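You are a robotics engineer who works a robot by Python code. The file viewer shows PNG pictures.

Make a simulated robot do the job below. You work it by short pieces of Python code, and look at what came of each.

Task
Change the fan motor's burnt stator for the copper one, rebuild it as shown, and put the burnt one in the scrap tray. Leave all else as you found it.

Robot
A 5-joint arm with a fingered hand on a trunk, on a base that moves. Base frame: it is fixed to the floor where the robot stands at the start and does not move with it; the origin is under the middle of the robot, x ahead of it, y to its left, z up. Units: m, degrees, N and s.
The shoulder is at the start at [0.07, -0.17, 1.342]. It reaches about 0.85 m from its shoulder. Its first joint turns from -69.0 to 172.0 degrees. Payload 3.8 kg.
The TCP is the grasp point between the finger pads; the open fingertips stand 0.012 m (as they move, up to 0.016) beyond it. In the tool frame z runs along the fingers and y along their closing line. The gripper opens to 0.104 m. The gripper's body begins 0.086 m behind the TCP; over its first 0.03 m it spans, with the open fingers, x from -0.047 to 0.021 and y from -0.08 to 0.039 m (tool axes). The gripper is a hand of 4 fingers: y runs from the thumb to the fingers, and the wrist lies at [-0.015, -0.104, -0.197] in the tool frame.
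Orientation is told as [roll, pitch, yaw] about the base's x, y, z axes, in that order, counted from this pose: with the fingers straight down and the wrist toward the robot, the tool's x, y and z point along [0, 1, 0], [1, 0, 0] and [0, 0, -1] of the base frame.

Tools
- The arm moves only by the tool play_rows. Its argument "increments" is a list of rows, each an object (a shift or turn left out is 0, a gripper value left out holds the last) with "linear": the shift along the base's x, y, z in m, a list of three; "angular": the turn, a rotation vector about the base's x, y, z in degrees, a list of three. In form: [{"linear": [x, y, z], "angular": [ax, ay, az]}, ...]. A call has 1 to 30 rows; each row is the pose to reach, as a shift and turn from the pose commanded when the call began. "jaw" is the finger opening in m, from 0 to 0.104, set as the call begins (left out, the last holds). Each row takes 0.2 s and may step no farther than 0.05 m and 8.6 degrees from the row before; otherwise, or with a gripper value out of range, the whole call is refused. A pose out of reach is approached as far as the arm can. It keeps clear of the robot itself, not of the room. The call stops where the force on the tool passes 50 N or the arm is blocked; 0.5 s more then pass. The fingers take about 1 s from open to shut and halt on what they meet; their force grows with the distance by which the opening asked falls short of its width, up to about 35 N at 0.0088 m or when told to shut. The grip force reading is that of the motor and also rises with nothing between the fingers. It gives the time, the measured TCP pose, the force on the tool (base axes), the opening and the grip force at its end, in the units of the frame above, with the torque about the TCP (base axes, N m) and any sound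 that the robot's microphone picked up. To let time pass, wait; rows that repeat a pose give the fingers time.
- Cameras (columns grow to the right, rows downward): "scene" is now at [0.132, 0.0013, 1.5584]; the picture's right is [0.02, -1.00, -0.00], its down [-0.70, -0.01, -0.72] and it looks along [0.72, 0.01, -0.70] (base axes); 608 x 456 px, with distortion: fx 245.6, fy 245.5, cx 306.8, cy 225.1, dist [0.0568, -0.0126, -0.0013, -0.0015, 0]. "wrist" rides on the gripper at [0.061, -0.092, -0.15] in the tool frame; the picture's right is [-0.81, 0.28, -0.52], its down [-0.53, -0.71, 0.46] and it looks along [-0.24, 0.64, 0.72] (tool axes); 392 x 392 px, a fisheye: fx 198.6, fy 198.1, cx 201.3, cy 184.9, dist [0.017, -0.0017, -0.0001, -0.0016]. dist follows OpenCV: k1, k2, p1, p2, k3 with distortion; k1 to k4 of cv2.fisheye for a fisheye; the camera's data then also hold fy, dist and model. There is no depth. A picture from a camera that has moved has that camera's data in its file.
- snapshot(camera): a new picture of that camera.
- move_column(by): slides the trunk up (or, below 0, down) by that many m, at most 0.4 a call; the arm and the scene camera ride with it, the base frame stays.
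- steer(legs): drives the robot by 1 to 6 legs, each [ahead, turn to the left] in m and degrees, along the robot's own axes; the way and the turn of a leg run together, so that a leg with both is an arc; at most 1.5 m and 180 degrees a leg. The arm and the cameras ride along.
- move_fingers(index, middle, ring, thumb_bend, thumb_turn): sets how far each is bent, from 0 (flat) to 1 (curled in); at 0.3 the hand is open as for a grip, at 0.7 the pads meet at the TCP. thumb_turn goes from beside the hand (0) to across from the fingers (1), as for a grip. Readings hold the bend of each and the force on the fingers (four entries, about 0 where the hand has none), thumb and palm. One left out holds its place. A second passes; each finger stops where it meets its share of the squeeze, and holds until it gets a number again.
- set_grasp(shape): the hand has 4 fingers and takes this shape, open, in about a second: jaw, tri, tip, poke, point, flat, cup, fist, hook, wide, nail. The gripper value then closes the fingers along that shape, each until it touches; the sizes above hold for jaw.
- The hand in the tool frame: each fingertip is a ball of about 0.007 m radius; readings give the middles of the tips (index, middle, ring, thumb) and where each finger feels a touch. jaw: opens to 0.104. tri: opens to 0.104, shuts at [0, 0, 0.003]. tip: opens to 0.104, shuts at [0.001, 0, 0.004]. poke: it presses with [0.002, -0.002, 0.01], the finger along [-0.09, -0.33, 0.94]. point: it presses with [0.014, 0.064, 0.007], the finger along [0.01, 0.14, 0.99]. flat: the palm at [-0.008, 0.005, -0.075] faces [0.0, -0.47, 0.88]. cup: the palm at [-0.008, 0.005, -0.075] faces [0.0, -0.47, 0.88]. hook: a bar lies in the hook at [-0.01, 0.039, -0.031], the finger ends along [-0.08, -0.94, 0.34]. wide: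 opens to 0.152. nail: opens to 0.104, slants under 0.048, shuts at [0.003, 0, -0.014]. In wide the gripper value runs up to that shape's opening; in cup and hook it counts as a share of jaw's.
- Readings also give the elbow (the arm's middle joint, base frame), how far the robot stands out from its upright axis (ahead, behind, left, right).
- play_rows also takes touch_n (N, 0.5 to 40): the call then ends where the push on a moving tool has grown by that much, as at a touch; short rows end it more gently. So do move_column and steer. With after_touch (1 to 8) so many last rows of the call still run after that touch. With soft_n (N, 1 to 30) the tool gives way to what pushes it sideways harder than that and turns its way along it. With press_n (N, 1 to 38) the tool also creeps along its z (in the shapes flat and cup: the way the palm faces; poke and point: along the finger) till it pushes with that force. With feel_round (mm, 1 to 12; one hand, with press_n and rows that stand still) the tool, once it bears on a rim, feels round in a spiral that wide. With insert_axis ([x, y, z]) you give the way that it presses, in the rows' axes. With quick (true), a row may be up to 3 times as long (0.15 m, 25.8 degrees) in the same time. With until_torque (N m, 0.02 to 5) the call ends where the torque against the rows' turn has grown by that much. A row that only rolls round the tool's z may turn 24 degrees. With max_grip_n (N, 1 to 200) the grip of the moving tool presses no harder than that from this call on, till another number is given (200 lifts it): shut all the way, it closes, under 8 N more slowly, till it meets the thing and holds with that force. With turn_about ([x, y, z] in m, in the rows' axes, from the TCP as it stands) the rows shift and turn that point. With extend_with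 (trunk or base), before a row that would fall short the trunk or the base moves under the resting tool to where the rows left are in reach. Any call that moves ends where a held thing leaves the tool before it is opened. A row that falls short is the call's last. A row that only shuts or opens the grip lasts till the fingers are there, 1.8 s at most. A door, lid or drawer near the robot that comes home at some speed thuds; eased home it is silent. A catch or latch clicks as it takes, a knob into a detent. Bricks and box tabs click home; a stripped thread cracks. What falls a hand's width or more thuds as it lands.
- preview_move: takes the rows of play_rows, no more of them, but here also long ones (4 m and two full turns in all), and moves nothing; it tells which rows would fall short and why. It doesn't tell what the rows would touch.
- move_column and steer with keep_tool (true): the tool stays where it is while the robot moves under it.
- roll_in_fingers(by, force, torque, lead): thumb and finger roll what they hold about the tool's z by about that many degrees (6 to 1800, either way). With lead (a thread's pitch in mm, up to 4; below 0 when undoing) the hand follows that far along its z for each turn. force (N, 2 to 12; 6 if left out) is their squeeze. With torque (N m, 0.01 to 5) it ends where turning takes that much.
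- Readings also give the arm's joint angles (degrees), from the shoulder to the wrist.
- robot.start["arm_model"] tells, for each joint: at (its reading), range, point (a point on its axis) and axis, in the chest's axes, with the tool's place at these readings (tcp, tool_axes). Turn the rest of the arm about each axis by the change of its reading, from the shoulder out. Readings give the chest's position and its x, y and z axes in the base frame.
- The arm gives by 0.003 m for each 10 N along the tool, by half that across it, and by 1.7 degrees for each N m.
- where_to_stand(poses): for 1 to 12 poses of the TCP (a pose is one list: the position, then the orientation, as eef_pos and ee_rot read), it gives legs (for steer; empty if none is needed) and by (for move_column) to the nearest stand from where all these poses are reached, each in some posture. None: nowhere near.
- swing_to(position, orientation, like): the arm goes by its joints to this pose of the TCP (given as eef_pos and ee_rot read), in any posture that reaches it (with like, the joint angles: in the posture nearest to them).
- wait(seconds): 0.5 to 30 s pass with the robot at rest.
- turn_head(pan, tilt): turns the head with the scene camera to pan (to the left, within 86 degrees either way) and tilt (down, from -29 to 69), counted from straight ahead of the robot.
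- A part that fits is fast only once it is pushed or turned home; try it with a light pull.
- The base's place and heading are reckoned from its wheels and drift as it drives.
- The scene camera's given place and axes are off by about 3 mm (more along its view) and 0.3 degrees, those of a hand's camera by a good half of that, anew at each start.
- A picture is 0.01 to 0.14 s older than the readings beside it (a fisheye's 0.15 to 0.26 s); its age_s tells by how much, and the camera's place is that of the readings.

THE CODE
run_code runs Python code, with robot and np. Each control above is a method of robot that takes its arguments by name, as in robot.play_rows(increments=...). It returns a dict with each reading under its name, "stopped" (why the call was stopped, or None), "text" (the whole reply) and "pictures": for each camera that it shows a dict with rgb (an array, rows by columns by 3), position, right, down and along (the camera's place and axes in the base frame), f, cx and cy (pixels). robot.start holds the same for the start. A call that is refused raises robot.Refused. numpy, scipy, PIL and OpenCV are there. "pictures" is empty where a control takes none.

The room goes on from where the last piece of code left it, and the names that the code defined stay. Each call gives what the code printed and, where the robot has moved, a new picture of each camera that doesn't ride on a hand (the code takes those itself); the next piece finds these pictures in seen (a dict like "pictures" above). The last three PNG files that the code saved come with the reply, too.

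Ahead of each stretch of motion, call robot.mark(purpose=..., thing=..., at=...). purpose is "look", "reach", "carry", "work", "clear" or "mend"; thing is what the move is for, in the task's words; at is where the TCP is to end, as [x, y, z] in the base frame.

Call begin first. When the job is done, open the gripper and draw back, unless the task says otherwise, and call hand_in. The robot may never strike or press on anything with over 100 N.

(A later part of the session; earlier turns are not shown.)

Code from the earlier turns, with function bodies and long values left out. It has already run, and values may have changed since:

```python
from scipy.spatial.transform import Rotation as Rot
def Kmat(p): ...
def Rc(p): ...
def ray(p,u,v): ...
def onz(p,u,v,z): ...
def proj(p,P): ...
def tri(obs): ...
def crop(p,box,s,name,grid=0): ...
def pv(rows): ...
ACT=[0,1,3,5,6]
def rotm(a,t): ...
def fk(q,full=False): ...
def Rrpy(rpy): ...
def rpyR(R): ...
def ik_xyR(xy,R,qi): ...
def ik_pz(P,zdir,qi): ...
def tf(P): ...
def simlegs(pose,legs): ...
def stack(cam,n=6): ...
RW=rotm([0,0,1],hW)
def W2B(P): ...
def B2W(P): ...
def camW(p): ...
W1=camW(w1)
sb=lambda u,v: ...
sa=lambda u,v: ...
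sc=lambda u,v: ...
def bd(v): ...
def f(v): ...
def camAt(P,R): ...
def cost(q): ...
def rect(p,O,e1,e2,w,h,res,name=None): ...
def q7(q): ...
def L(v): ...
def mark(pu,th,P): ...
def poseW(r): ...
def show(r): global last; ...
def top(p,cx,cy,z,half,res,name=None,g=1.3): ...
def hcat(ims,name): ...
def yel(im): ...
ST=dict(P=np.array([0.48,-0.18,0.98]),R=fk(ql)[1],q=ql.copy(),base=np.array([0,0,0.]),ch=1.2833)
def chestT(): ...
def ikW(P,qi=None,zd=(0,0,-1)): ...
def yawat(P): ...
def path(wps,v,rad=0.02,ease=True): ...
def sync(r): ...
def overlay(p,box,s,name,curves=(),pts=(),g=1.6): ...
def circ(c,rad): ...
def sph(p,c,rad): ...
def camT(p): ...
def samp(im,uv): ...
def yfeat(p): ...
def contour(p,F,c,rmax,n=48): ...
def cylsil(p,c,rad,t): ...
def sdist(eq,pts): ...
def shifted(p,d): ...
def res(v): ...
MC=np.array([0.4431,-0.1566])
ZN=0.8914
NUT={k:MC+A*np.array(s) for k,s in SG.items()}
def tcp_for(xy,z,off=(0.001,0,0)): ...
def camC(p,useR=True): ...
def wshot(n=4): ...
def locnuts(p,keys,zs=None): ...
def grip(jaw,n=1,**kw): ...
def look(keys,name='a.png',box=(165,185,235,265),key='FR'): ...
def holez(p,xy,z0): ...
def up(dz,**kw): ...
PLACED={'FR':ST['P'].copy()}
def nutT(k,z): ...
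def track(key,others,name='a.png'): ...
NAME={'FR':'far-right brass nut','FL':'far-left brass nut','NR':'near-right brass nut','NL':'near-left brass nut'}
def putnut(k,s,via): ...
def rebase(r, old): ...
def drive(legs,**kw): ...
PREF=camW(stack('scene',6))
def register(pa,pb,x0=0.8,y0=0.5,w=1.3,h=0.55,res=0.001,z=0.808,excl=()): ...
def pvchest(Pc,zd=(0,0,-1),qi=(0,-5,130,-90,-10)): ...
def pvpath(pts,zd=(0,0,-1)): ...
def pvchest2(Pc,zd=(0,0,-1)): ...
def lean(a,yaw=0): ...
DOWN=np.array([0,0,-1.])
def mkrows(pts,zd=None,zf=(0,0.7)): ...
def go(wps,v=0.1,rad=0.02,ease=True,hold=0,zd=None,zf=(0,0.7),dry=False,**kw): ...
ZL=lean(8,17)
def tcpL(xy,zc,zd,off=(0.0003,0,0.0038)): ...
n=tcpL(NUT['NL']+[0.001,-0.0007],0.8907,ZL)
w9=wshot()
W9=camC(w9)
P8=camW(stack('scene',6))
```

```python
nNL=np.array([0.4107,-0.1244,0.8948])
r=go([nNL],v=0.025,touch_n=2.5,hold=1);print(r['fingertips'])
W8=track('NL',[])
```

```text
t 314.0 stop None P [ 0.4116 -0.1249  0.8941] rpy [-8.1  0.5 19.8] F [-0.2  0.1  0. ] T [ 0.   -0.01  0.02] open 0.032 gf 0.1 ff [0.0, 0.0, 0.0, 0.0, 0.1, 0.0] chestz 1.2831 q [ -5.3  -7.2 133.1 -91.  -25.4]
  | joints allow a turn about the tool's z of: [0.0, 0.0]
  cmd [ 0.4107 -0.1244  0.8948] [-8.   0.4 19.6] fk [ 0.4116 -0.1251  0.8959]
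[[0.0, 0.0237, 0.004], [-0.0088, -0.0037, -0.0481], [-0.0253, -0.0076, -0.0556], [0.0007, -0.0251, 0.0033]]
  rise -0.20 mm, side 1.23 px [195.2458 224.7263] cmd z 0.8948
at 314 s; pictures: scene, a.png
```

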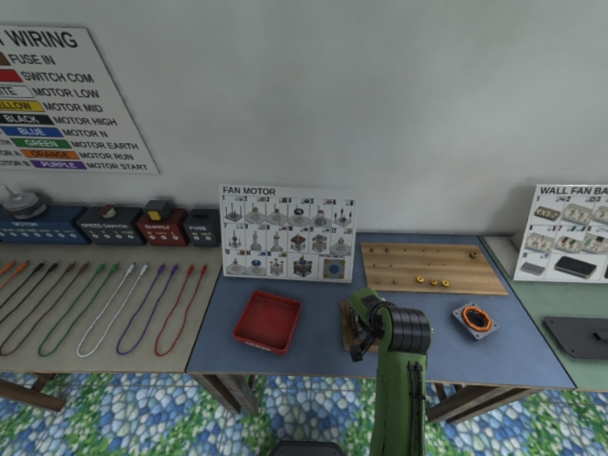

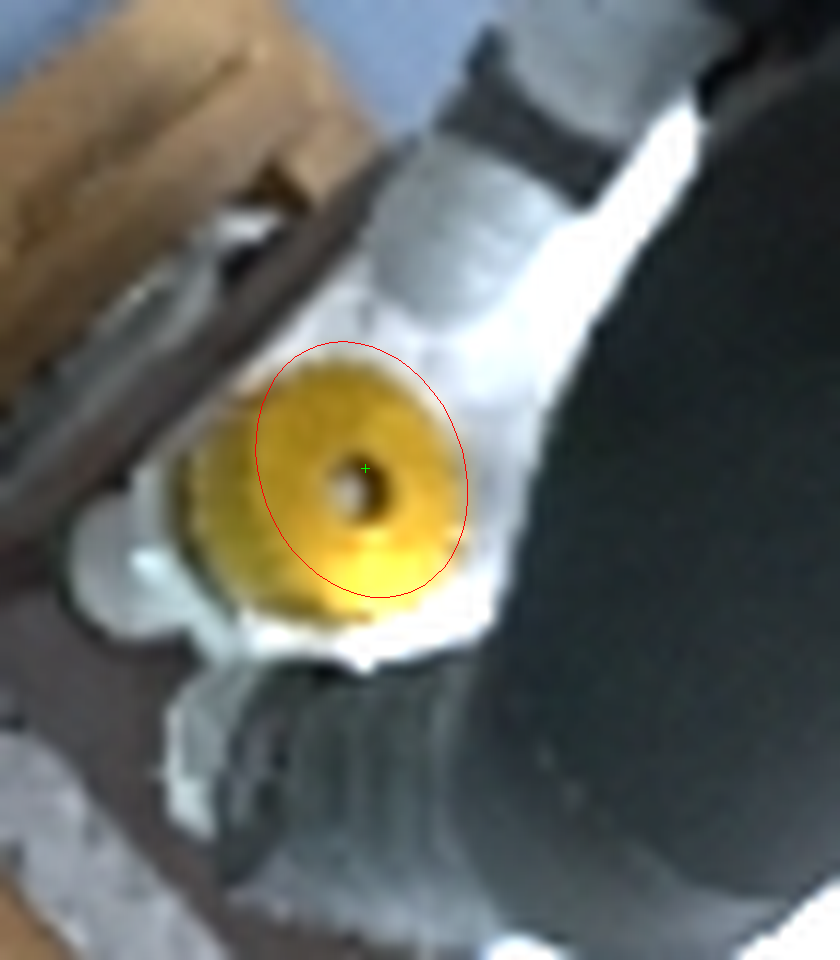

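```python
mark('work',NAME['NL'],nNL+[0,0,0.002])
r=robot.roll_in_fingers(by=-380,force=10);show(r);print(r['fingertips'])
W8=track('NL',[])
```

```text
t 340.6 stop None P [ 0.4111 -0.1249  0.8939] rpy [-8.1  0.5 19.8] F [0.  0.  0.4] T [ 0.01 -0.02  0.01] open 0.0244 gf 0.1 ff [0.1, 0.1, 0.1, 0.1, 0.0, 0.0] chestz 1.2831 q [ -5.4  -7.2 133.1 -91.  -25.4]
  | mean force: [1.15, -0.29, 0.23]
  | fingers rolled: -374.0
  | strokes: 12
[[0.0022, 0.0177, 0.0042], [-0.0079, -0.0035, -0.0493], [-0.0253, -0.0059, -0.0579], [0.0001, -0.0213, 0.003]]
  rise 1.55 mm, side 1.06 px [196.3012 224.1315] cmd z 0.8948
at 341 s; pictures: scene, a.png
```

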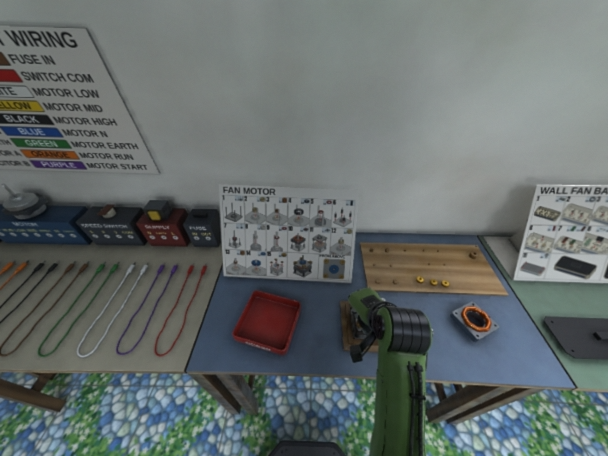

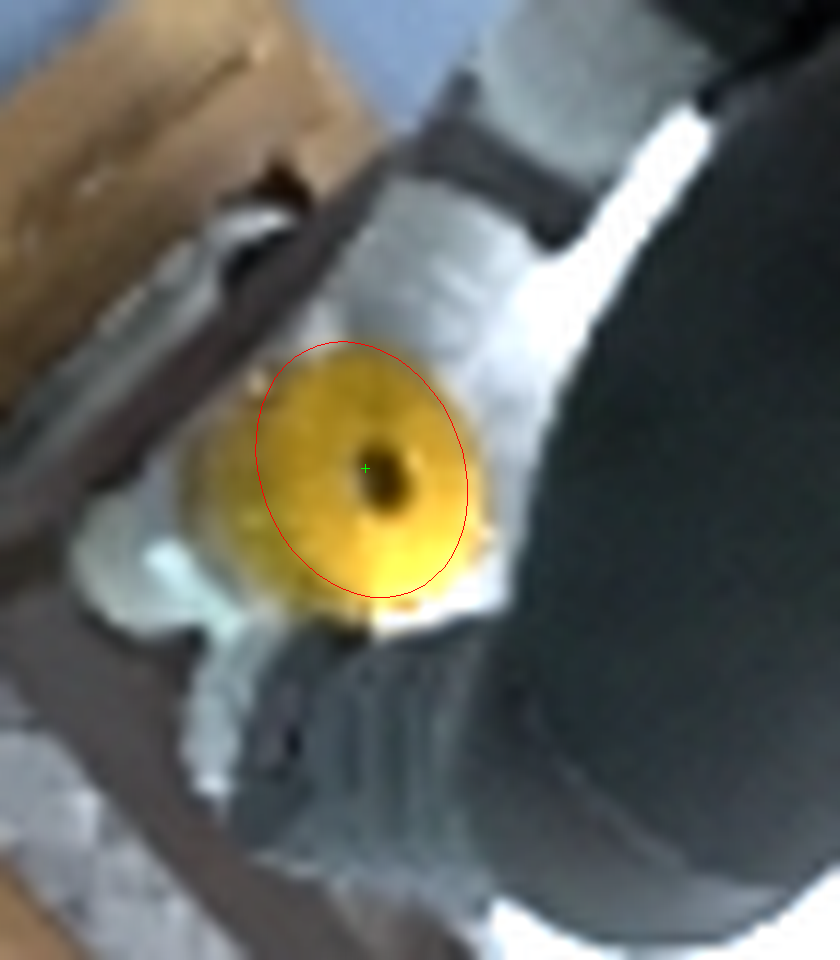

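```python
r=go([ST['P']+[-0.0008,0,0.001]],v=0.02,ease=False)
r=robot.roll_in_fingers(by=-380,force=6);show(r)
W8=track('NL',[])
```

```text
t 341.2 stop None P [ 0.4098 -0.1245  0.8947] rpy [-8.1  0.4 19.8] F [ 0.  -0.3 -0.7] T [0. 0. 0.] open 0.0245 gf 0.1 ff [0.0, 0.0, 0.0, 0.0, 0.0, 0.0] chestz 1.2831 q [ -5.5  -7.2 133.4 -91.2 -25.4]
  | joints allow a turn about the tool's z of: [0.0, 0.0]
  cmd [ 0.4099 -0.1244  0.8958] [-8.   0.4 19.7] fk [ 0.4098 -0.1253  0.8961]
t 367.6 stop None P [ 0.4097 -0.1243  0.8947] rpy [-8.   0.5 19.8] F [-0.   0.5 -0.8] T [ 0.01  0.02 -0.02] open 0.0262 gf 0.2 ff [0.0, 0.1, 0.0, 0.0, 0.0, 0.0] chestz 1.2831 q [ -5.5  -7.3 133.4 -91.2 -25.4]
  | mean force: [0.62, -0.11, 0.14]
  | fingers rolled: -377.0
  | strokes: 12
  rise 3.10 mm, side 1.28 px [197.1973 223.6884] cmd z 0.8958
at 368 s; pictures: scene, a.png
```

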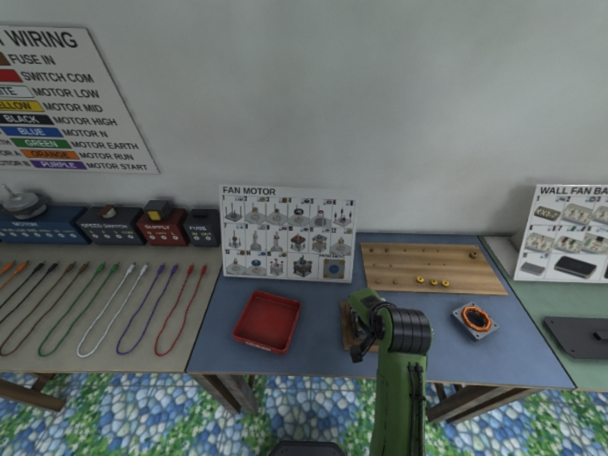

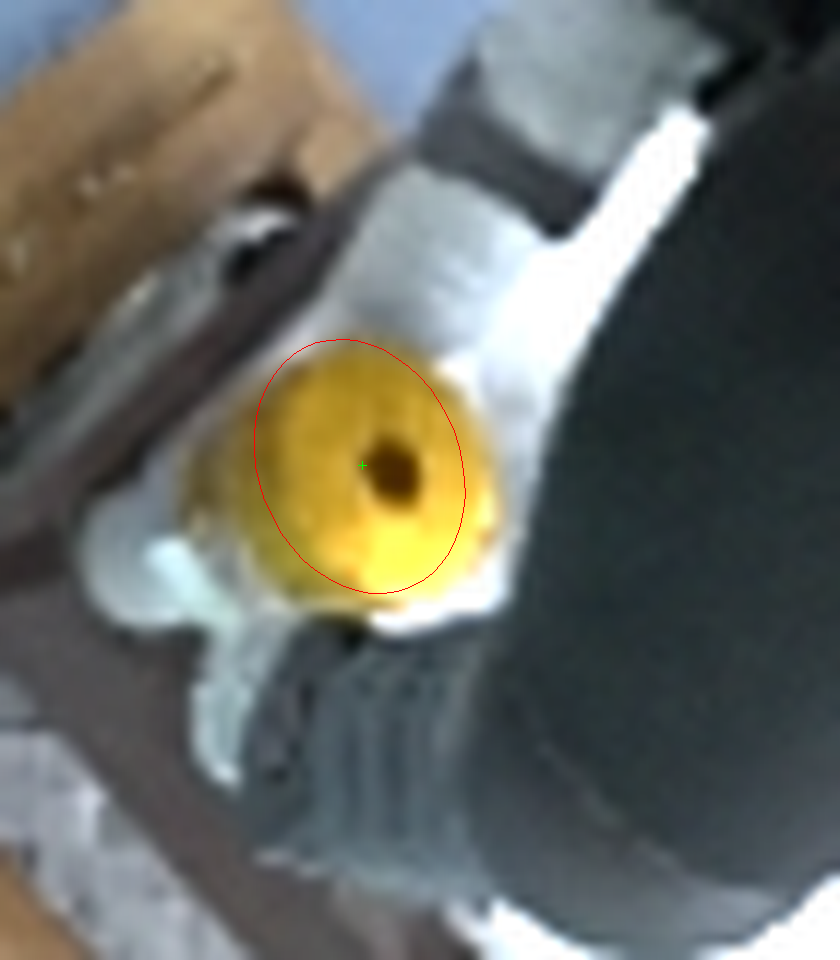

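```python
r=robot.roll_in_fingers(by=-280,force=6);show(r)
track('NL',[],'b.png')
r=grip(0.0,max_grip_n=5)
r=go([ST['P']+[0,0,0.012]],v=0.015,ease=False,hold=1,touch_n=3);print(r['fingertips'])
W8=track('NL',[])
go([ST['P']+[0,0,0.055],(0.46,-0.2,0.963),(0.595,-0.315,0.885),(0.595,-0.315,0.832)],v=0.15,rad=0.03,dry=True)
```

```text
t 390.1 stop None P [ 0.4098 -0.1242  0.8947] rpy [-8.   0.5 19.8] F [-0.5  0.2 -0.8] T [0.01 0.03 0.01] open 0.0203 gf 0.0 ff [0.1, 0.0, 0.0, 0.1, 0.1, 0.0] chestz 1.2831 q [ -5.5  -7.3 133.4 -91.2 -25.4]
  | mean force: [0.35, -0.14, 0.2]
  | fingers rolled: -279.0
  | strokes: 10
  rise 3.75 mm, side 1.64 px [197.7344 223.8658] cmd z 0.8958
t 391.2 stop None P [ 0.41   -0.124   0.8952] rpy [-8.   0.4 19.8] F [ 1.3 -1.2 -0.5] T [ 0.   -0.02  0.01] open 0.0124 gf 4.9 ff [6.2, 0.1, 0.0, 0.1, 4.9, 0.0] chestz 1.283 q [ -5.5  -7.3 133.4 -91.1 -25.4]
  | mean force: [1.09, -0.4, 0.15]
  | touch: [[-0.0001, 0.0095, 0.005], -, -, [0.0003, -0.0113, 0.0025]]
  | joints allow a turn about the tool's z of: [0.0, 0.0]
[[0.0007, 0.0136, 0.0056], [-0.0087, -0.0032, -0.0513], [-0.0252, -0.0078, -0.0596], [-0.0006, -0.0163, 0.0037]]
t 392.8 stop None P [ 0.4099 -0.1235  0.907 ] rpy [-7.8  0.4 19.8] F [ 0.8 -0.2 -0.3] T [ 0.01  0.03 -0.04] open 0.013 gf 5.2 ff [5.4, 0.0, 0.1, 0.0, 5.4, 0.0] chestz 1.2831 q [ -4.2  -7.4 135.  -94.1 -25.4]
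  | touch: [[0.0003, 0.0093, 0.0052], -, -, [0.0006, -0.0102, 0.0024]]
  | joints allow a turn about the tool's z of: [0.0, 0.0]
  cmd [ 0.4099 -0.1244  0.9078] [-8.   0.4 20. ] fk [ 0.4095 -0.1245  0.9083]
[[0.0007, 0.0149, 0.0039], [-0.0091, -0.0021, -0.0562], [-0.0248, -0.0048, -0.0641], [0.0003, -0.0171, 0.0023]]
code32:6: RuntimeWarning: invalid value encountered in divide
  bg=np.median(v[(rr_>3.7)&(rr_<4.5)]);wt=np.clip(bg*0.75-v,0,None)*(rr_<4.2);uv=(pts*wt[...,None]).sum((0,1))/wt.sum()
  rise -8.00 mm, side nan px [nan nan] cmd z 0.9078
every row is in reach 13 [ 18.2  16.1  85.2 -64.8  13.1] [ -6.8  -4.2 -14.6]
at 393 s; pictures: scene, b.png, a.png
```

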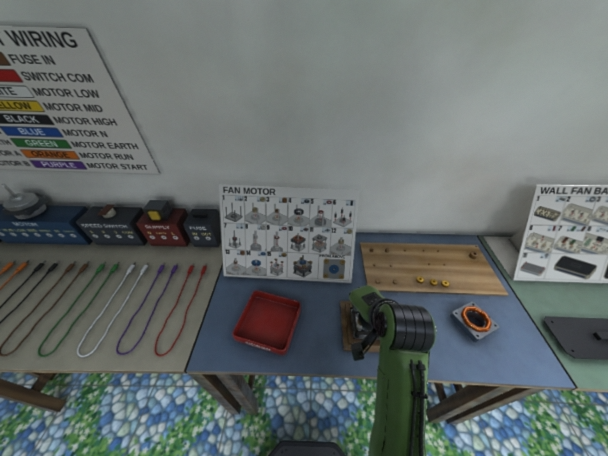

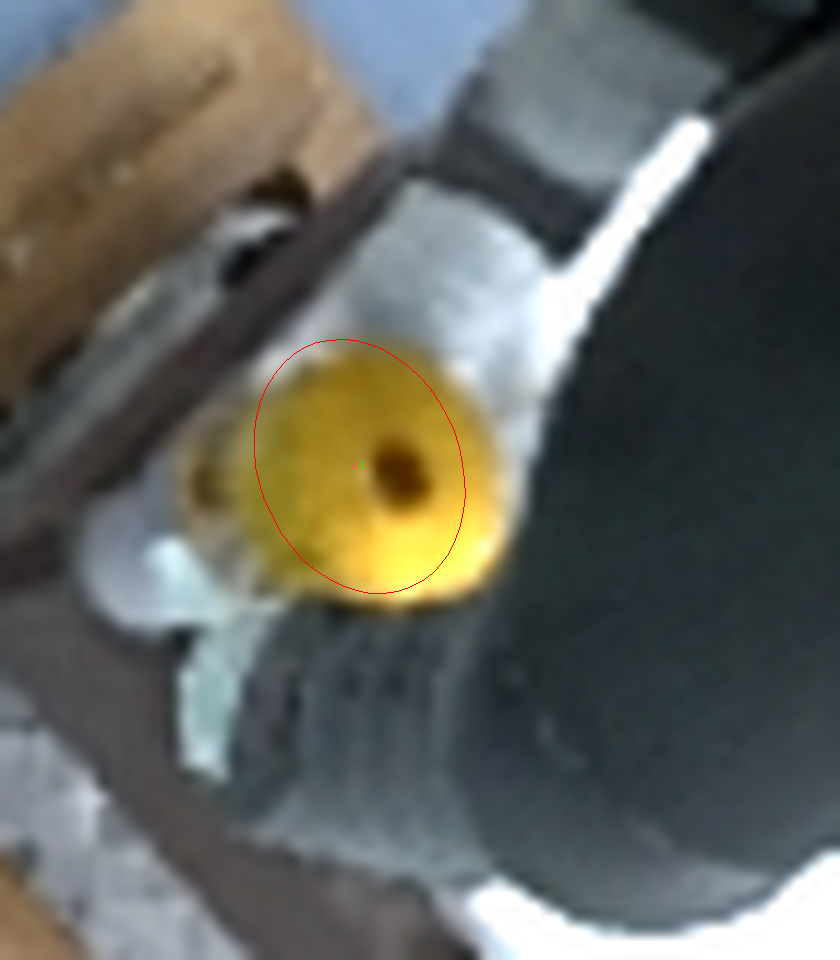

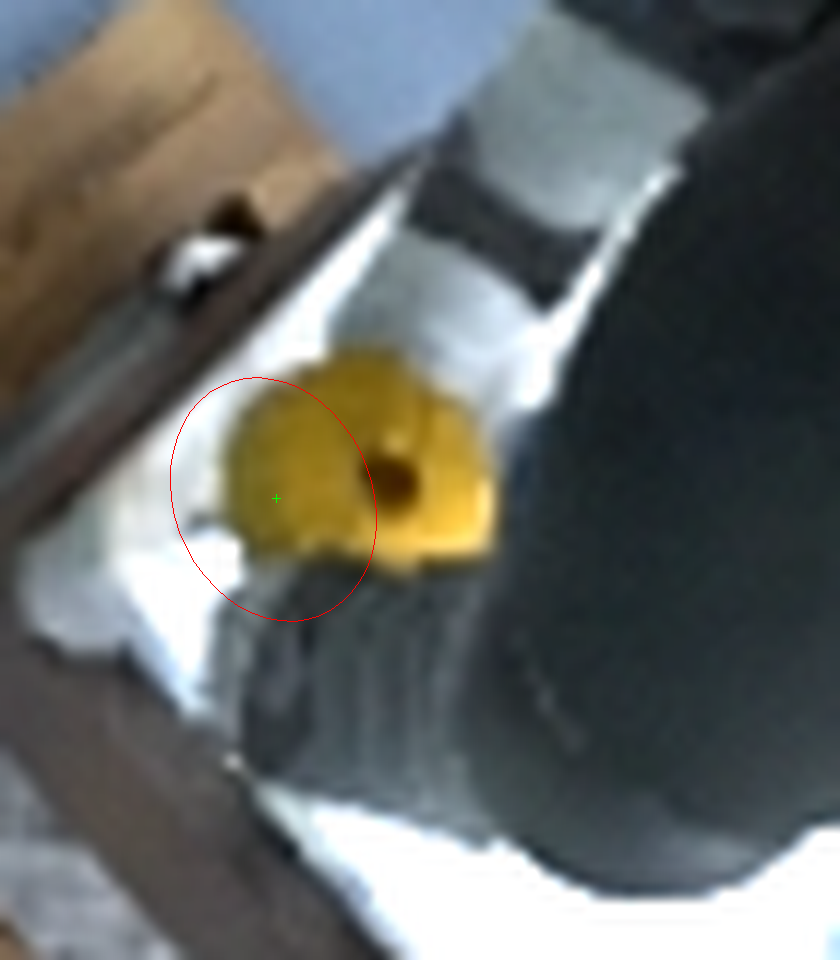

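```python
s=(0.595,-0.315);mark('carry',NAME['NL'],(*s,0.821))
r=go([ST['P']+[0,0,0.058],(0.45,-0.19,0.965),(*s,0.885),(*s,0.832)],v=0.15,rad=0.025,zd=lean(6,-17),zf=(0.35,0.85))
r=go([(*s,0.812)],v=0.015,ease=False,touch_n=2);PLACED['NL']=ST['P'].copy()
assert r['stopped'] and ST['P'][2]<0.825
mark('clear',NAME['NL'],ST['P']+[0,0,0.05]);r=grip(0.034)
mark('reach','front end shield',(*MC,0.88))
r=go([(*s,0.89),(0.50,-0.22,0.965),(0.46,-0.175,0.972)],v=0.15,rad=0.03,zd=DOWN,zf=(0.2,0.9),hold=1)
r=robot.set_grasp(shape='jaw');show(r);print(r['fingertips'])
w10=wshot();W10=camC(w10)
crop(W10,(60,130,330,340),4,'a.png')
P9=camW(stack('scene',6));crop(P9,(330,240,510,360),6,'b.png')
```

```text
t 395.8 stop None P [ 0.5944 -0.3147  0.8315] rpy [ -5.9   0.1 -18. ] F [-0.7 -0.9 -0.2] T [ 0.   -0.02  0.01] open 0.013 gf 4.7 ff [5.2, 0.0, 0.0, 0.0, 5.2, 0.0] chestz 1.2831 q [ 21.   15.8  82.8 -69.8  14.9]
  | touch: [[-0.0004, 0.0085, 0.0054], -, -, [0.0002, -0.0111, 0.0028]]
  | joints allow a turn about the tool's z of: [0.0, 0.0]
  cmd [ 0.595 -0.315  0.832] [ -6.   -0.1 -17.7] fk [ 0.5941 -0.3154  0.8322]
t 397.5 stop stopped in row 6: the force on the tool changed by as much as was asked; the commanded pose now lies on the row's line, as far along as the tool got P [ 0.5956 -0.3148  0.8218] rpy [ -6.    0.1 -17.4] F [-0.  -0.6  0.1] T [ 0.03 -0.02 -0.01] open 0.0133 gf 5.1 ff [6.4, 0.0, 0.1, 0.0, 5.4, 0.0] chestz 1.283 q [ 20.8  15.5  81.1 -67.7  14.5]
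  | touch: [[0.0008, 0.0081, 0.0067], -, -, [0.0006, -0.0107, 0.0031]]
  | joints allow a turn about the tool's z of: [0.0, 0.0]
  | stopped in row 6: the force on the tool changed by as much as was asked; the commanded pose now lies on the row's line, as far along as the tool got
  cmd [ 0.595  -0.315   0.8215] [ -6.   -0.  -17.3] fk [ 0.5949 -0.3145  0.8221]
t 399.0 stop None P [ 0.5958 -0.3149  0.8218] rpy [ -6.    0.1 -17.4] F [-0.  -0.4  0.3] T [-0.02 -0.05 -0.02] open 0.0338 gf 0.0 ff [0.7, 0.1, 0.0, 0.0, 0.0, 0.0] chestz 1.2831 q [ 20.9  15.5  81.  -67.7  14.5]
  | mean force: [-0.02, -0.2, 0.57]
  | touch: [[0.003, 0.0288, 0.0131], -, -, -]
  | joints allow a turn about the tool's z of: [0.0, 0.0]
[[-0.0006, 0.0263, 0.0041], [-0.0088, -0.0032, -0.0477], [-0.0248, -0.0067, -0.0559], [0.0002, -0.025, 0.0038]]
t 401.6 stop None P [ 0.4599 -0.1745  0.9713] rpy [ 0.   0.  -5.7] F [ 0.   0.4 -0.3] T [ 0.   -0.02 -0.02] open 0.0339 gf 0.1 ff [0.1, 0.0, 0.1, 0.0, 0.0, 0.0] chestz 1.2831 q [  11.2    3.9  133.3 -107.7    6.2]
  | joints allow a turn about the tool's z of: [0.0, 0.0]
  cmd [ 0.46  -0.175  0.972] [ 0.  -0.  -5.6] fk [ 0.4589 -0.1752  0.9726]
t 402.5 stop None P [ 0.4599 -0.174   0.9713] rpy [ 0.   0.  -5.7] F [-0.   0.4  0.1] T [-0.02 -0.01  0.02] open 0.0934 gf 0.0 ff [0.0, 0.0, 0.0, 0.0, 0.0, 0.0] chestz 1.2831 q [  11.2    3.8  133.3 -107.7    6.2]
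[[0.0057, 0.0582, 0.0031], [-0.0112, 0.0526, 0.0036], [-0.0274, 0.0541, 0.0022], [0.0002, -0.0585, 0.0022]]
at 403 s; pictures: scene, a.png, b.png
```

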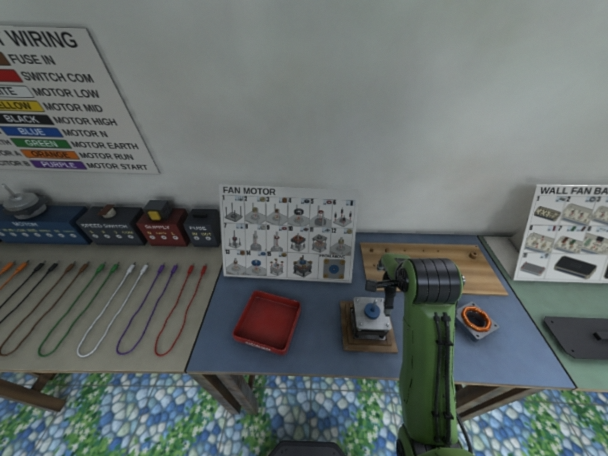

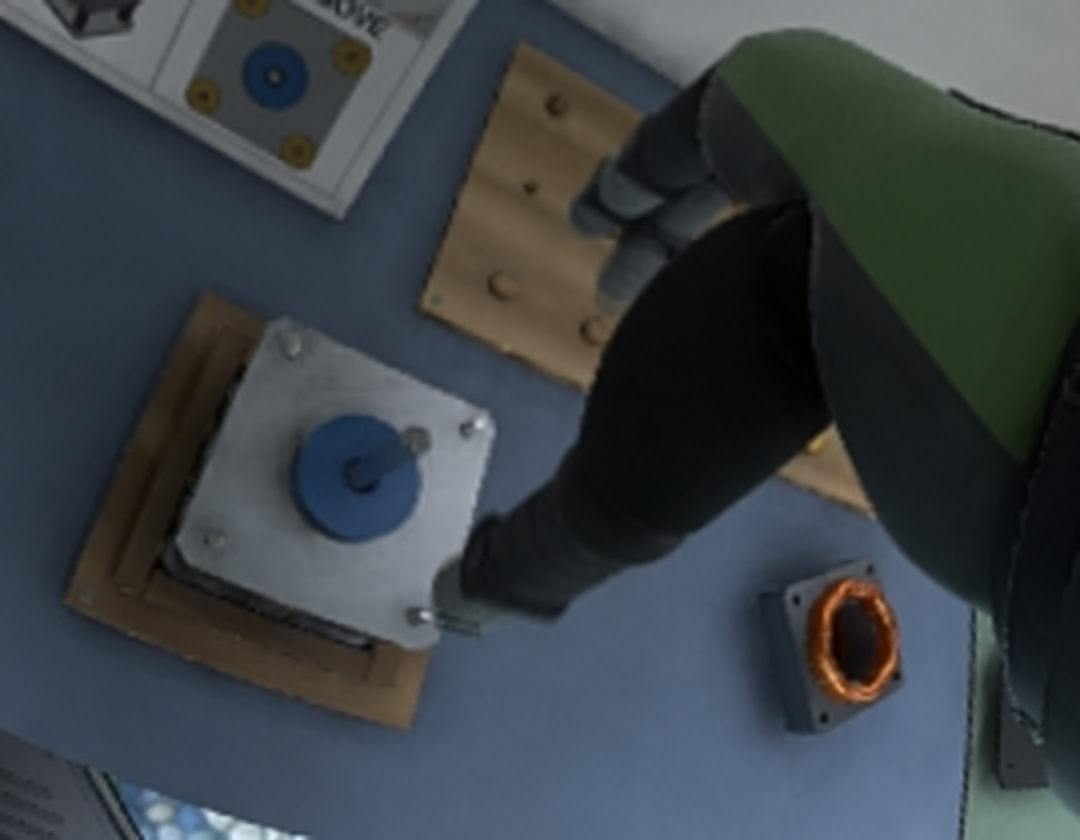

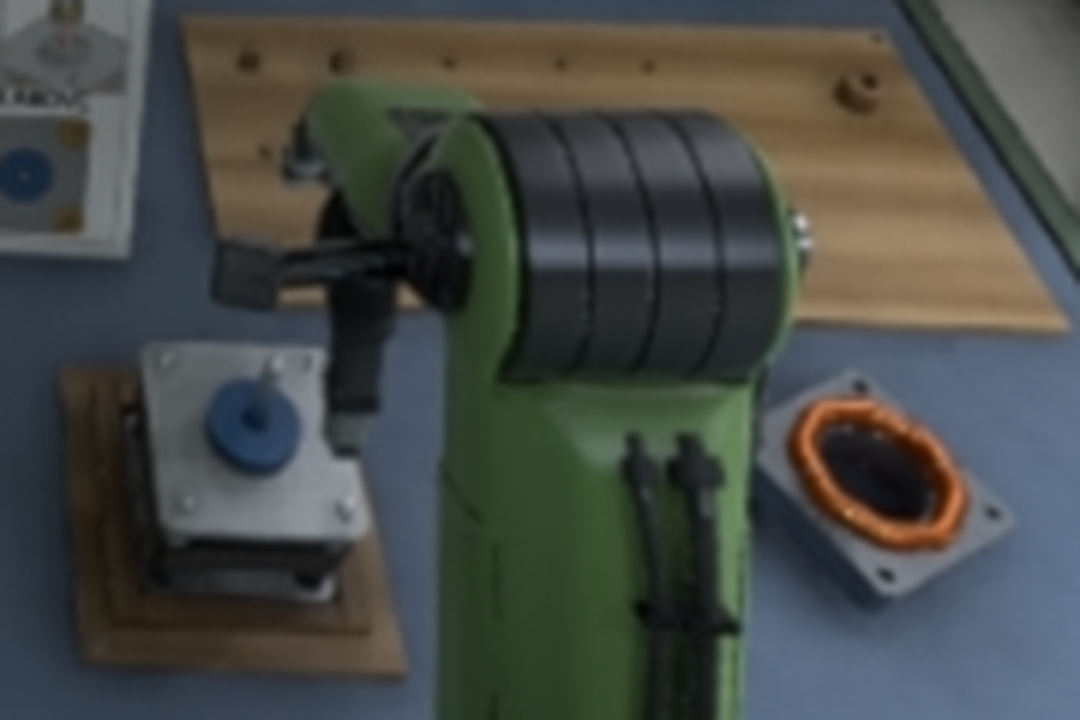

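```python
def sq(c,h,yaw=0,R=None):
    R=rotm([0,0,1],np.radians(yaw)) if R is None else R
    k=np.array([[1,1,0],[1,-1,0],[-1,-1,0],[-1,1,0],[1,1,0]])*h
    return np.array(c)+np.vstack([np.linspace(k[i],k[i+1],12) for i in range(4)])@R.T
w10=wshot();W10=camC(w10)
hcat([top(W10,*MC,0.881,.06,.0002,g=1.8),top(W9,*MC,0.881,.06,.0002,g=1.3)],'a.png')
# side elevations: near face from the first oblique view, left face from the near-left-nut view
e1=rect(W1,np.array([MC[0]-0.041,MC[1]+0.06,0.90]),np.array([0,-1.,0]),np.array([0,0,-1.]),0.12,0.1,0.0002)
e2=rect(P9,np.array([MC[0]-0.041,MC[1]+0.06,0.90]),np.array([0,-1.,0]),np.array([0,0,-1.]),0.12,0.1,0.0002)
e3=rect(W9,np.array([MC[0]-0.041,MC[1]+0.06,0.90]),np.array([0,-1.,0]),np.array([0,0,-1.]),0.12,0.1,0.0002)
hcat([np.clip(255*(e/255*1.6)**0.6,0,255).astype(np.uint8) for e in (e1,e2,e3)],'b.png')
```

```text
at 405 s; pictures: a.png, b.png
```

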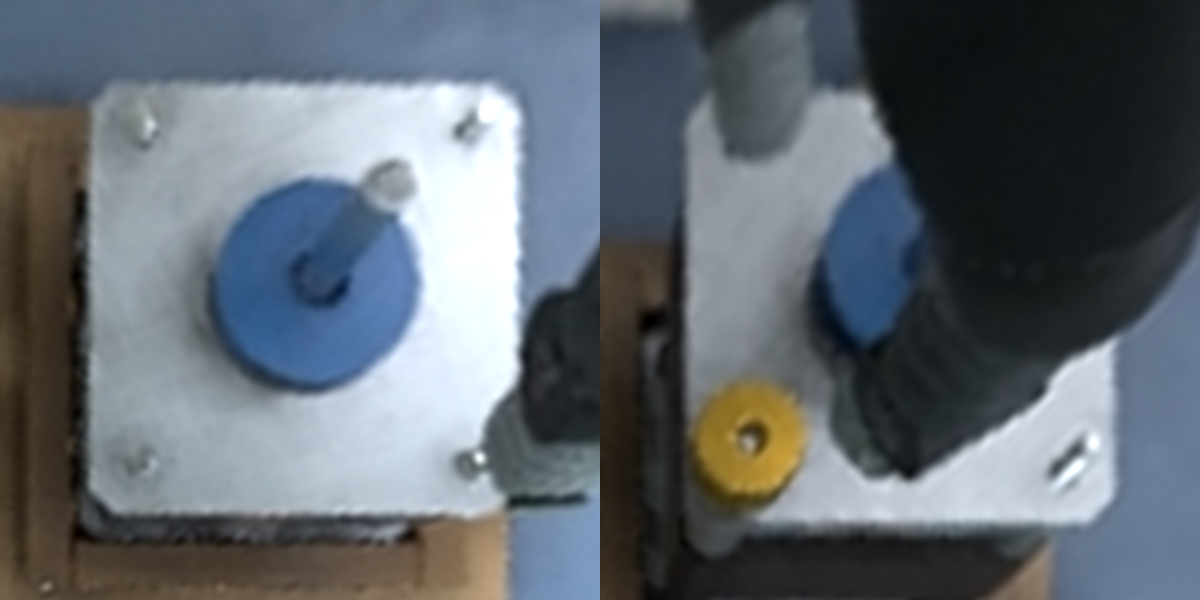

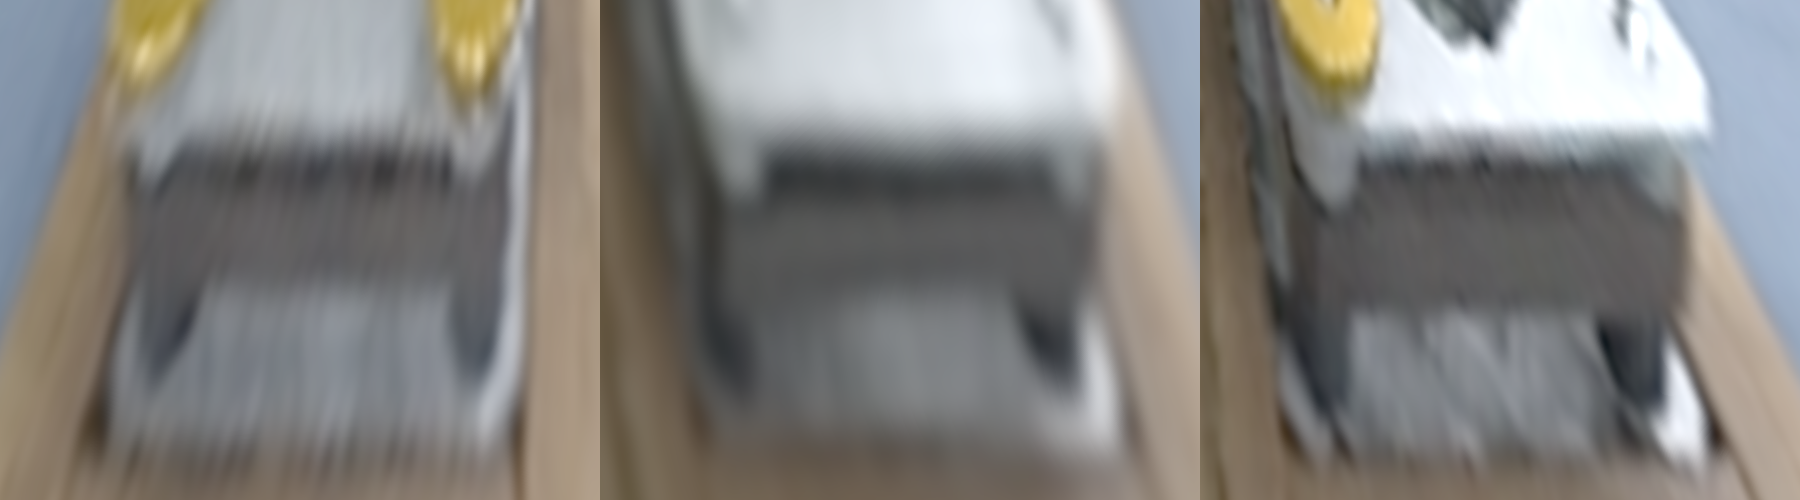

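```python
GS=np.array([0.4440,-0.1548,0.8812]);print(yawat(GS),yawat(GS+[0,0,0.09]))
mark('reach','front end shield',GS)
r=go([(GS[0],GS[1],0.955),(GS[0],GS[1],0.90)],v=0.1,rad=0.02,jaw=0.104)
r=go([GS],v=0.025,touch_n=3,hold=2)
w11=wshot();W11=camC(w11)
overlay(W11,(100,140,300,340),5,'a.png',[sq((*MC,0.881),0.043)],g=1.8)
```

```text
(np.float64(-0.2), np.float64(0.0), array([ -2.,   0., 126., -87.,   1.])) (np.float64(-0.29), np.float64(0.0), array([   9.,    0.,  136., -108.,    1.]))
t 406.5 stop None P [ 0.4443 -0.1558  0.8994] rpy [ 0.   0.  -0.2] F [-0.   0.9  0.4] T [ 0.03 -0.01 -0.03] open 0.0976 gf 0.0 ff [0.0, 0.1, 0.0, 0.0, 0.1, 0.0] chestz 1.2831 q [  0.    0.3 128.7 -91.8   0.4]
  | joints allow a turn about the tool's z of: [0.0, 0.0]
  cmd [ 0.444  -0.1548  0.9   ] [-0.  -0.  -0.2] fk [ 0.4434 -0.1549  0.9003]
t 408.0 stop None P [ 0.4461 -0.1546  0.8801] rpy [ 0.   0.  -0.2] F [0.9 0.2 0.2] T [-0.04 -0.02 -0.01] open 0.0976 gf 0.0 ff [0.0, 0.0, 0.0, 0.0, 0.0, 0.0] chestz 1.2831 q [ -1.7   0.3 126.2 -87.5   0.4]
  | mean force: [0.21, -0.11, -0.07]
  | joints allow a turn about the tool's z of: [0.0, 0.0]
  cmd [ 0.444  -0.1548  0.8812] [-0.  -0.  -0.2] fk [ 0.4443 -0.1549  0.8818]
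at 408 s; pictures: scene, a.png
```

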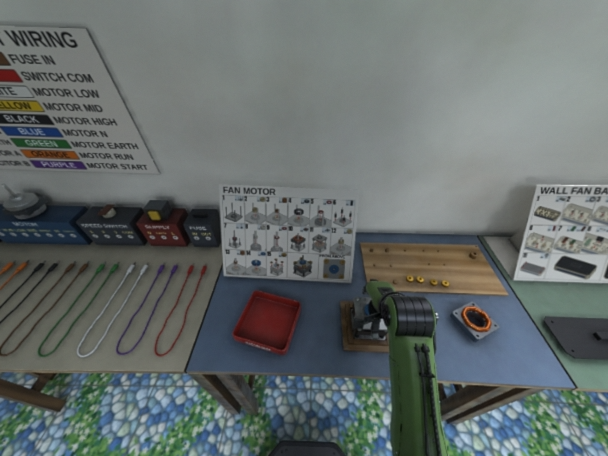

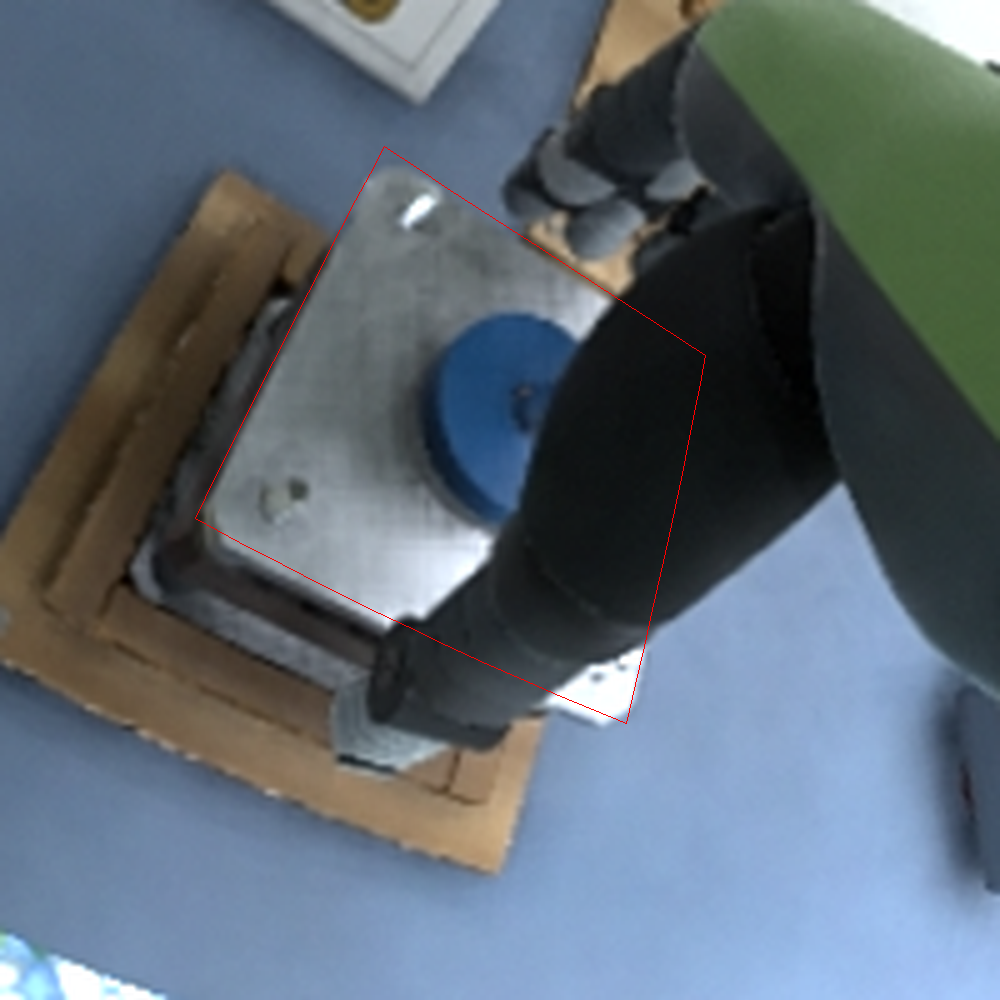

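```python
mark('carry','front end shield',(0.615,-0.51,0.83))
r=grip(0.0,n=3,max_grip_n=14)
w12=wshot();W12=camC(w12)
r=go([GS+[0,0,0.008]],v=0.01,ease=False,touch_n=7,hold=2);print(r['fingertips'])
w13=wshot();W13=camC(w13)
a=overlay(W12,(120,150,260,310),5,None,[sq((*MC,0.881),0.043)],g=1.8)
b=overlay(W13,(120,150,260,310),5,None,[sq((*MC,0.881+ST['P'][2]-GS[2]),0.043)],g=1.8);hcat([a,b],'a.png')
```

```text
t 409.6 stop None P [ 0.4458 -0.1557  0.8805] rpy [-0.1 -0.1 -0.1] F [-1.3  0.2  2.5] T [ 0.02 -0.04  0.04] open 0.0842 gf 14.2 ff [5.3, 2.9, 0.6, 0.1, 9.3, 0.0] chestz 1.2831 q [ -1.7   0.3 126.3 -87.5   0.4]
  | mean force: [-0.22, 0.38, 0.08]
  | touch: [[0.0055, 0.0439, 0.0014], [-0.0107, 0.0436, 0.0036], [-0.0269, 0.0439, 0.0019], [-0.0002, -0.0426, 0.0048]]
  | joints allow a turn about the tool's z of: [0.0, 0.0]
[[0.0063, 0.0461, 0.0068], [-0.011, 0.0445, 0.0033], [-0.0282, 0.0469, -0.0002], [0.0008, -0.045, 0.0041]]
t 411.1 stop None P [ 0.4454 -0.1545  0.8875] rpy [ 0.   0.  -0.3] F [-0.4 -0.2 -1.5] T [-0.02 -0.    0.  ] open 0.0835 gf 14.3 ff [7.1, 4.8, 1.0, 0.0, 11.5, 0.1] chestz 1.2831 q [ -1.1   0.3 127.2 -89.1   0.4]
  | mean force: [0.2, -0.09, -1.35]
  | touch: [[0.0057, 0.0429, 0.0037], [-0.0106, 0.0428, 0.0042], [-0.0272, 0.043, 0.0042], [0.0002, -0.043, 0.0033]]
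  | joints allow a turn about the tool's z of: [0.0, 0.0]
  cmd [ 0.444  -0.1548  0.8892] [-0.   0.  -0.2] fk [ 0.4439 -0.1549  0.889 ]
[[0.0063, 0.0461, 0.0068], [-0.011, 0.0445, 0.0033], [-0.0281, 0.043, 0.0007], [-0.0001, -0.0443, 0.0041]]
at 411 s; pictures: scene, a.png
```

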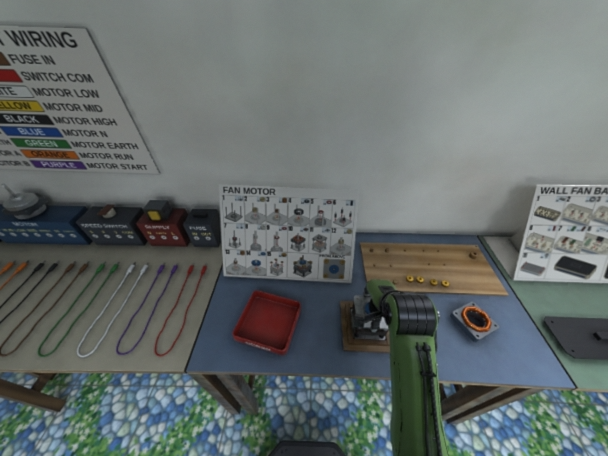

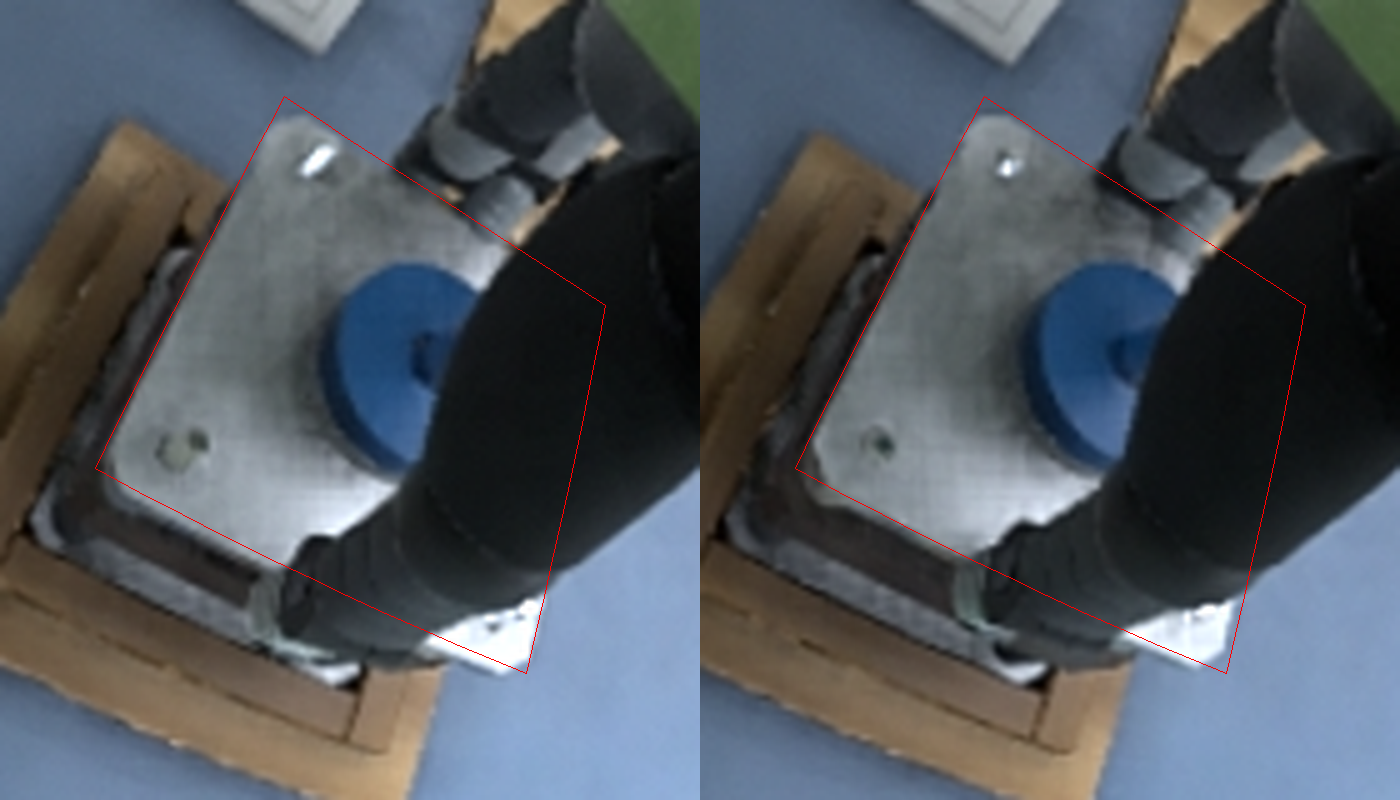

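```python
r=go([GS+[0,0,0.091]],v=0.025,ease=False,touch_n=5,hold=2);print(r['fingertips'])
w14=wshot();W14=camC(w14)
overlay(W14,(80,140,280,340),5,'a.png',[sq((*MC,0.881+ST['P'][2]-GS[2]),0.043)],g=1.8)
P10=camW(stack('scene',6));crop(P10,(330,270,420,360),10,'b.png')
```

```text
t 415.1 stop None P [ 0.4449 -0.1549  0.973 ] rpy [ 0.   0.  -0.3] F [-0.2 -0.2 -1.2] T [ 0.03 -0.02 -0.01] open 0.0836 gf 13.9 ff [6.9, 4.9, 0.6, 0.0, 11.7, 0.0] chestz 1.283 q [   9.4    0.3  136.1 -108.5    0.4]
  | mean force: [0.19, -0.22, -1.37]
  | touch: [[0.0061, 0.0432, 0.0029], [-0.0107, 0.0429, 0.0038], [-0.0269, 0.0428, 0.004], [0.0003, -0.0423, 0.0038]]
  | joints allow a turn about the tool's z of: [0.0, 0.0]
  cmd [ 0.444  -0.1548  0.9722] [-0.  -0.  -0.3] fk [ 0.444  -0.1548  0.9726]
[[0.0063, 0.0461, 0.0068], [-0.011, 0.0445, 0.0033], [-0.0281, 0.043, 0.0007], [-0.0001, -0.0443, 0.0041]]
at 415 s; pictures: scene, a.png, b.png
```

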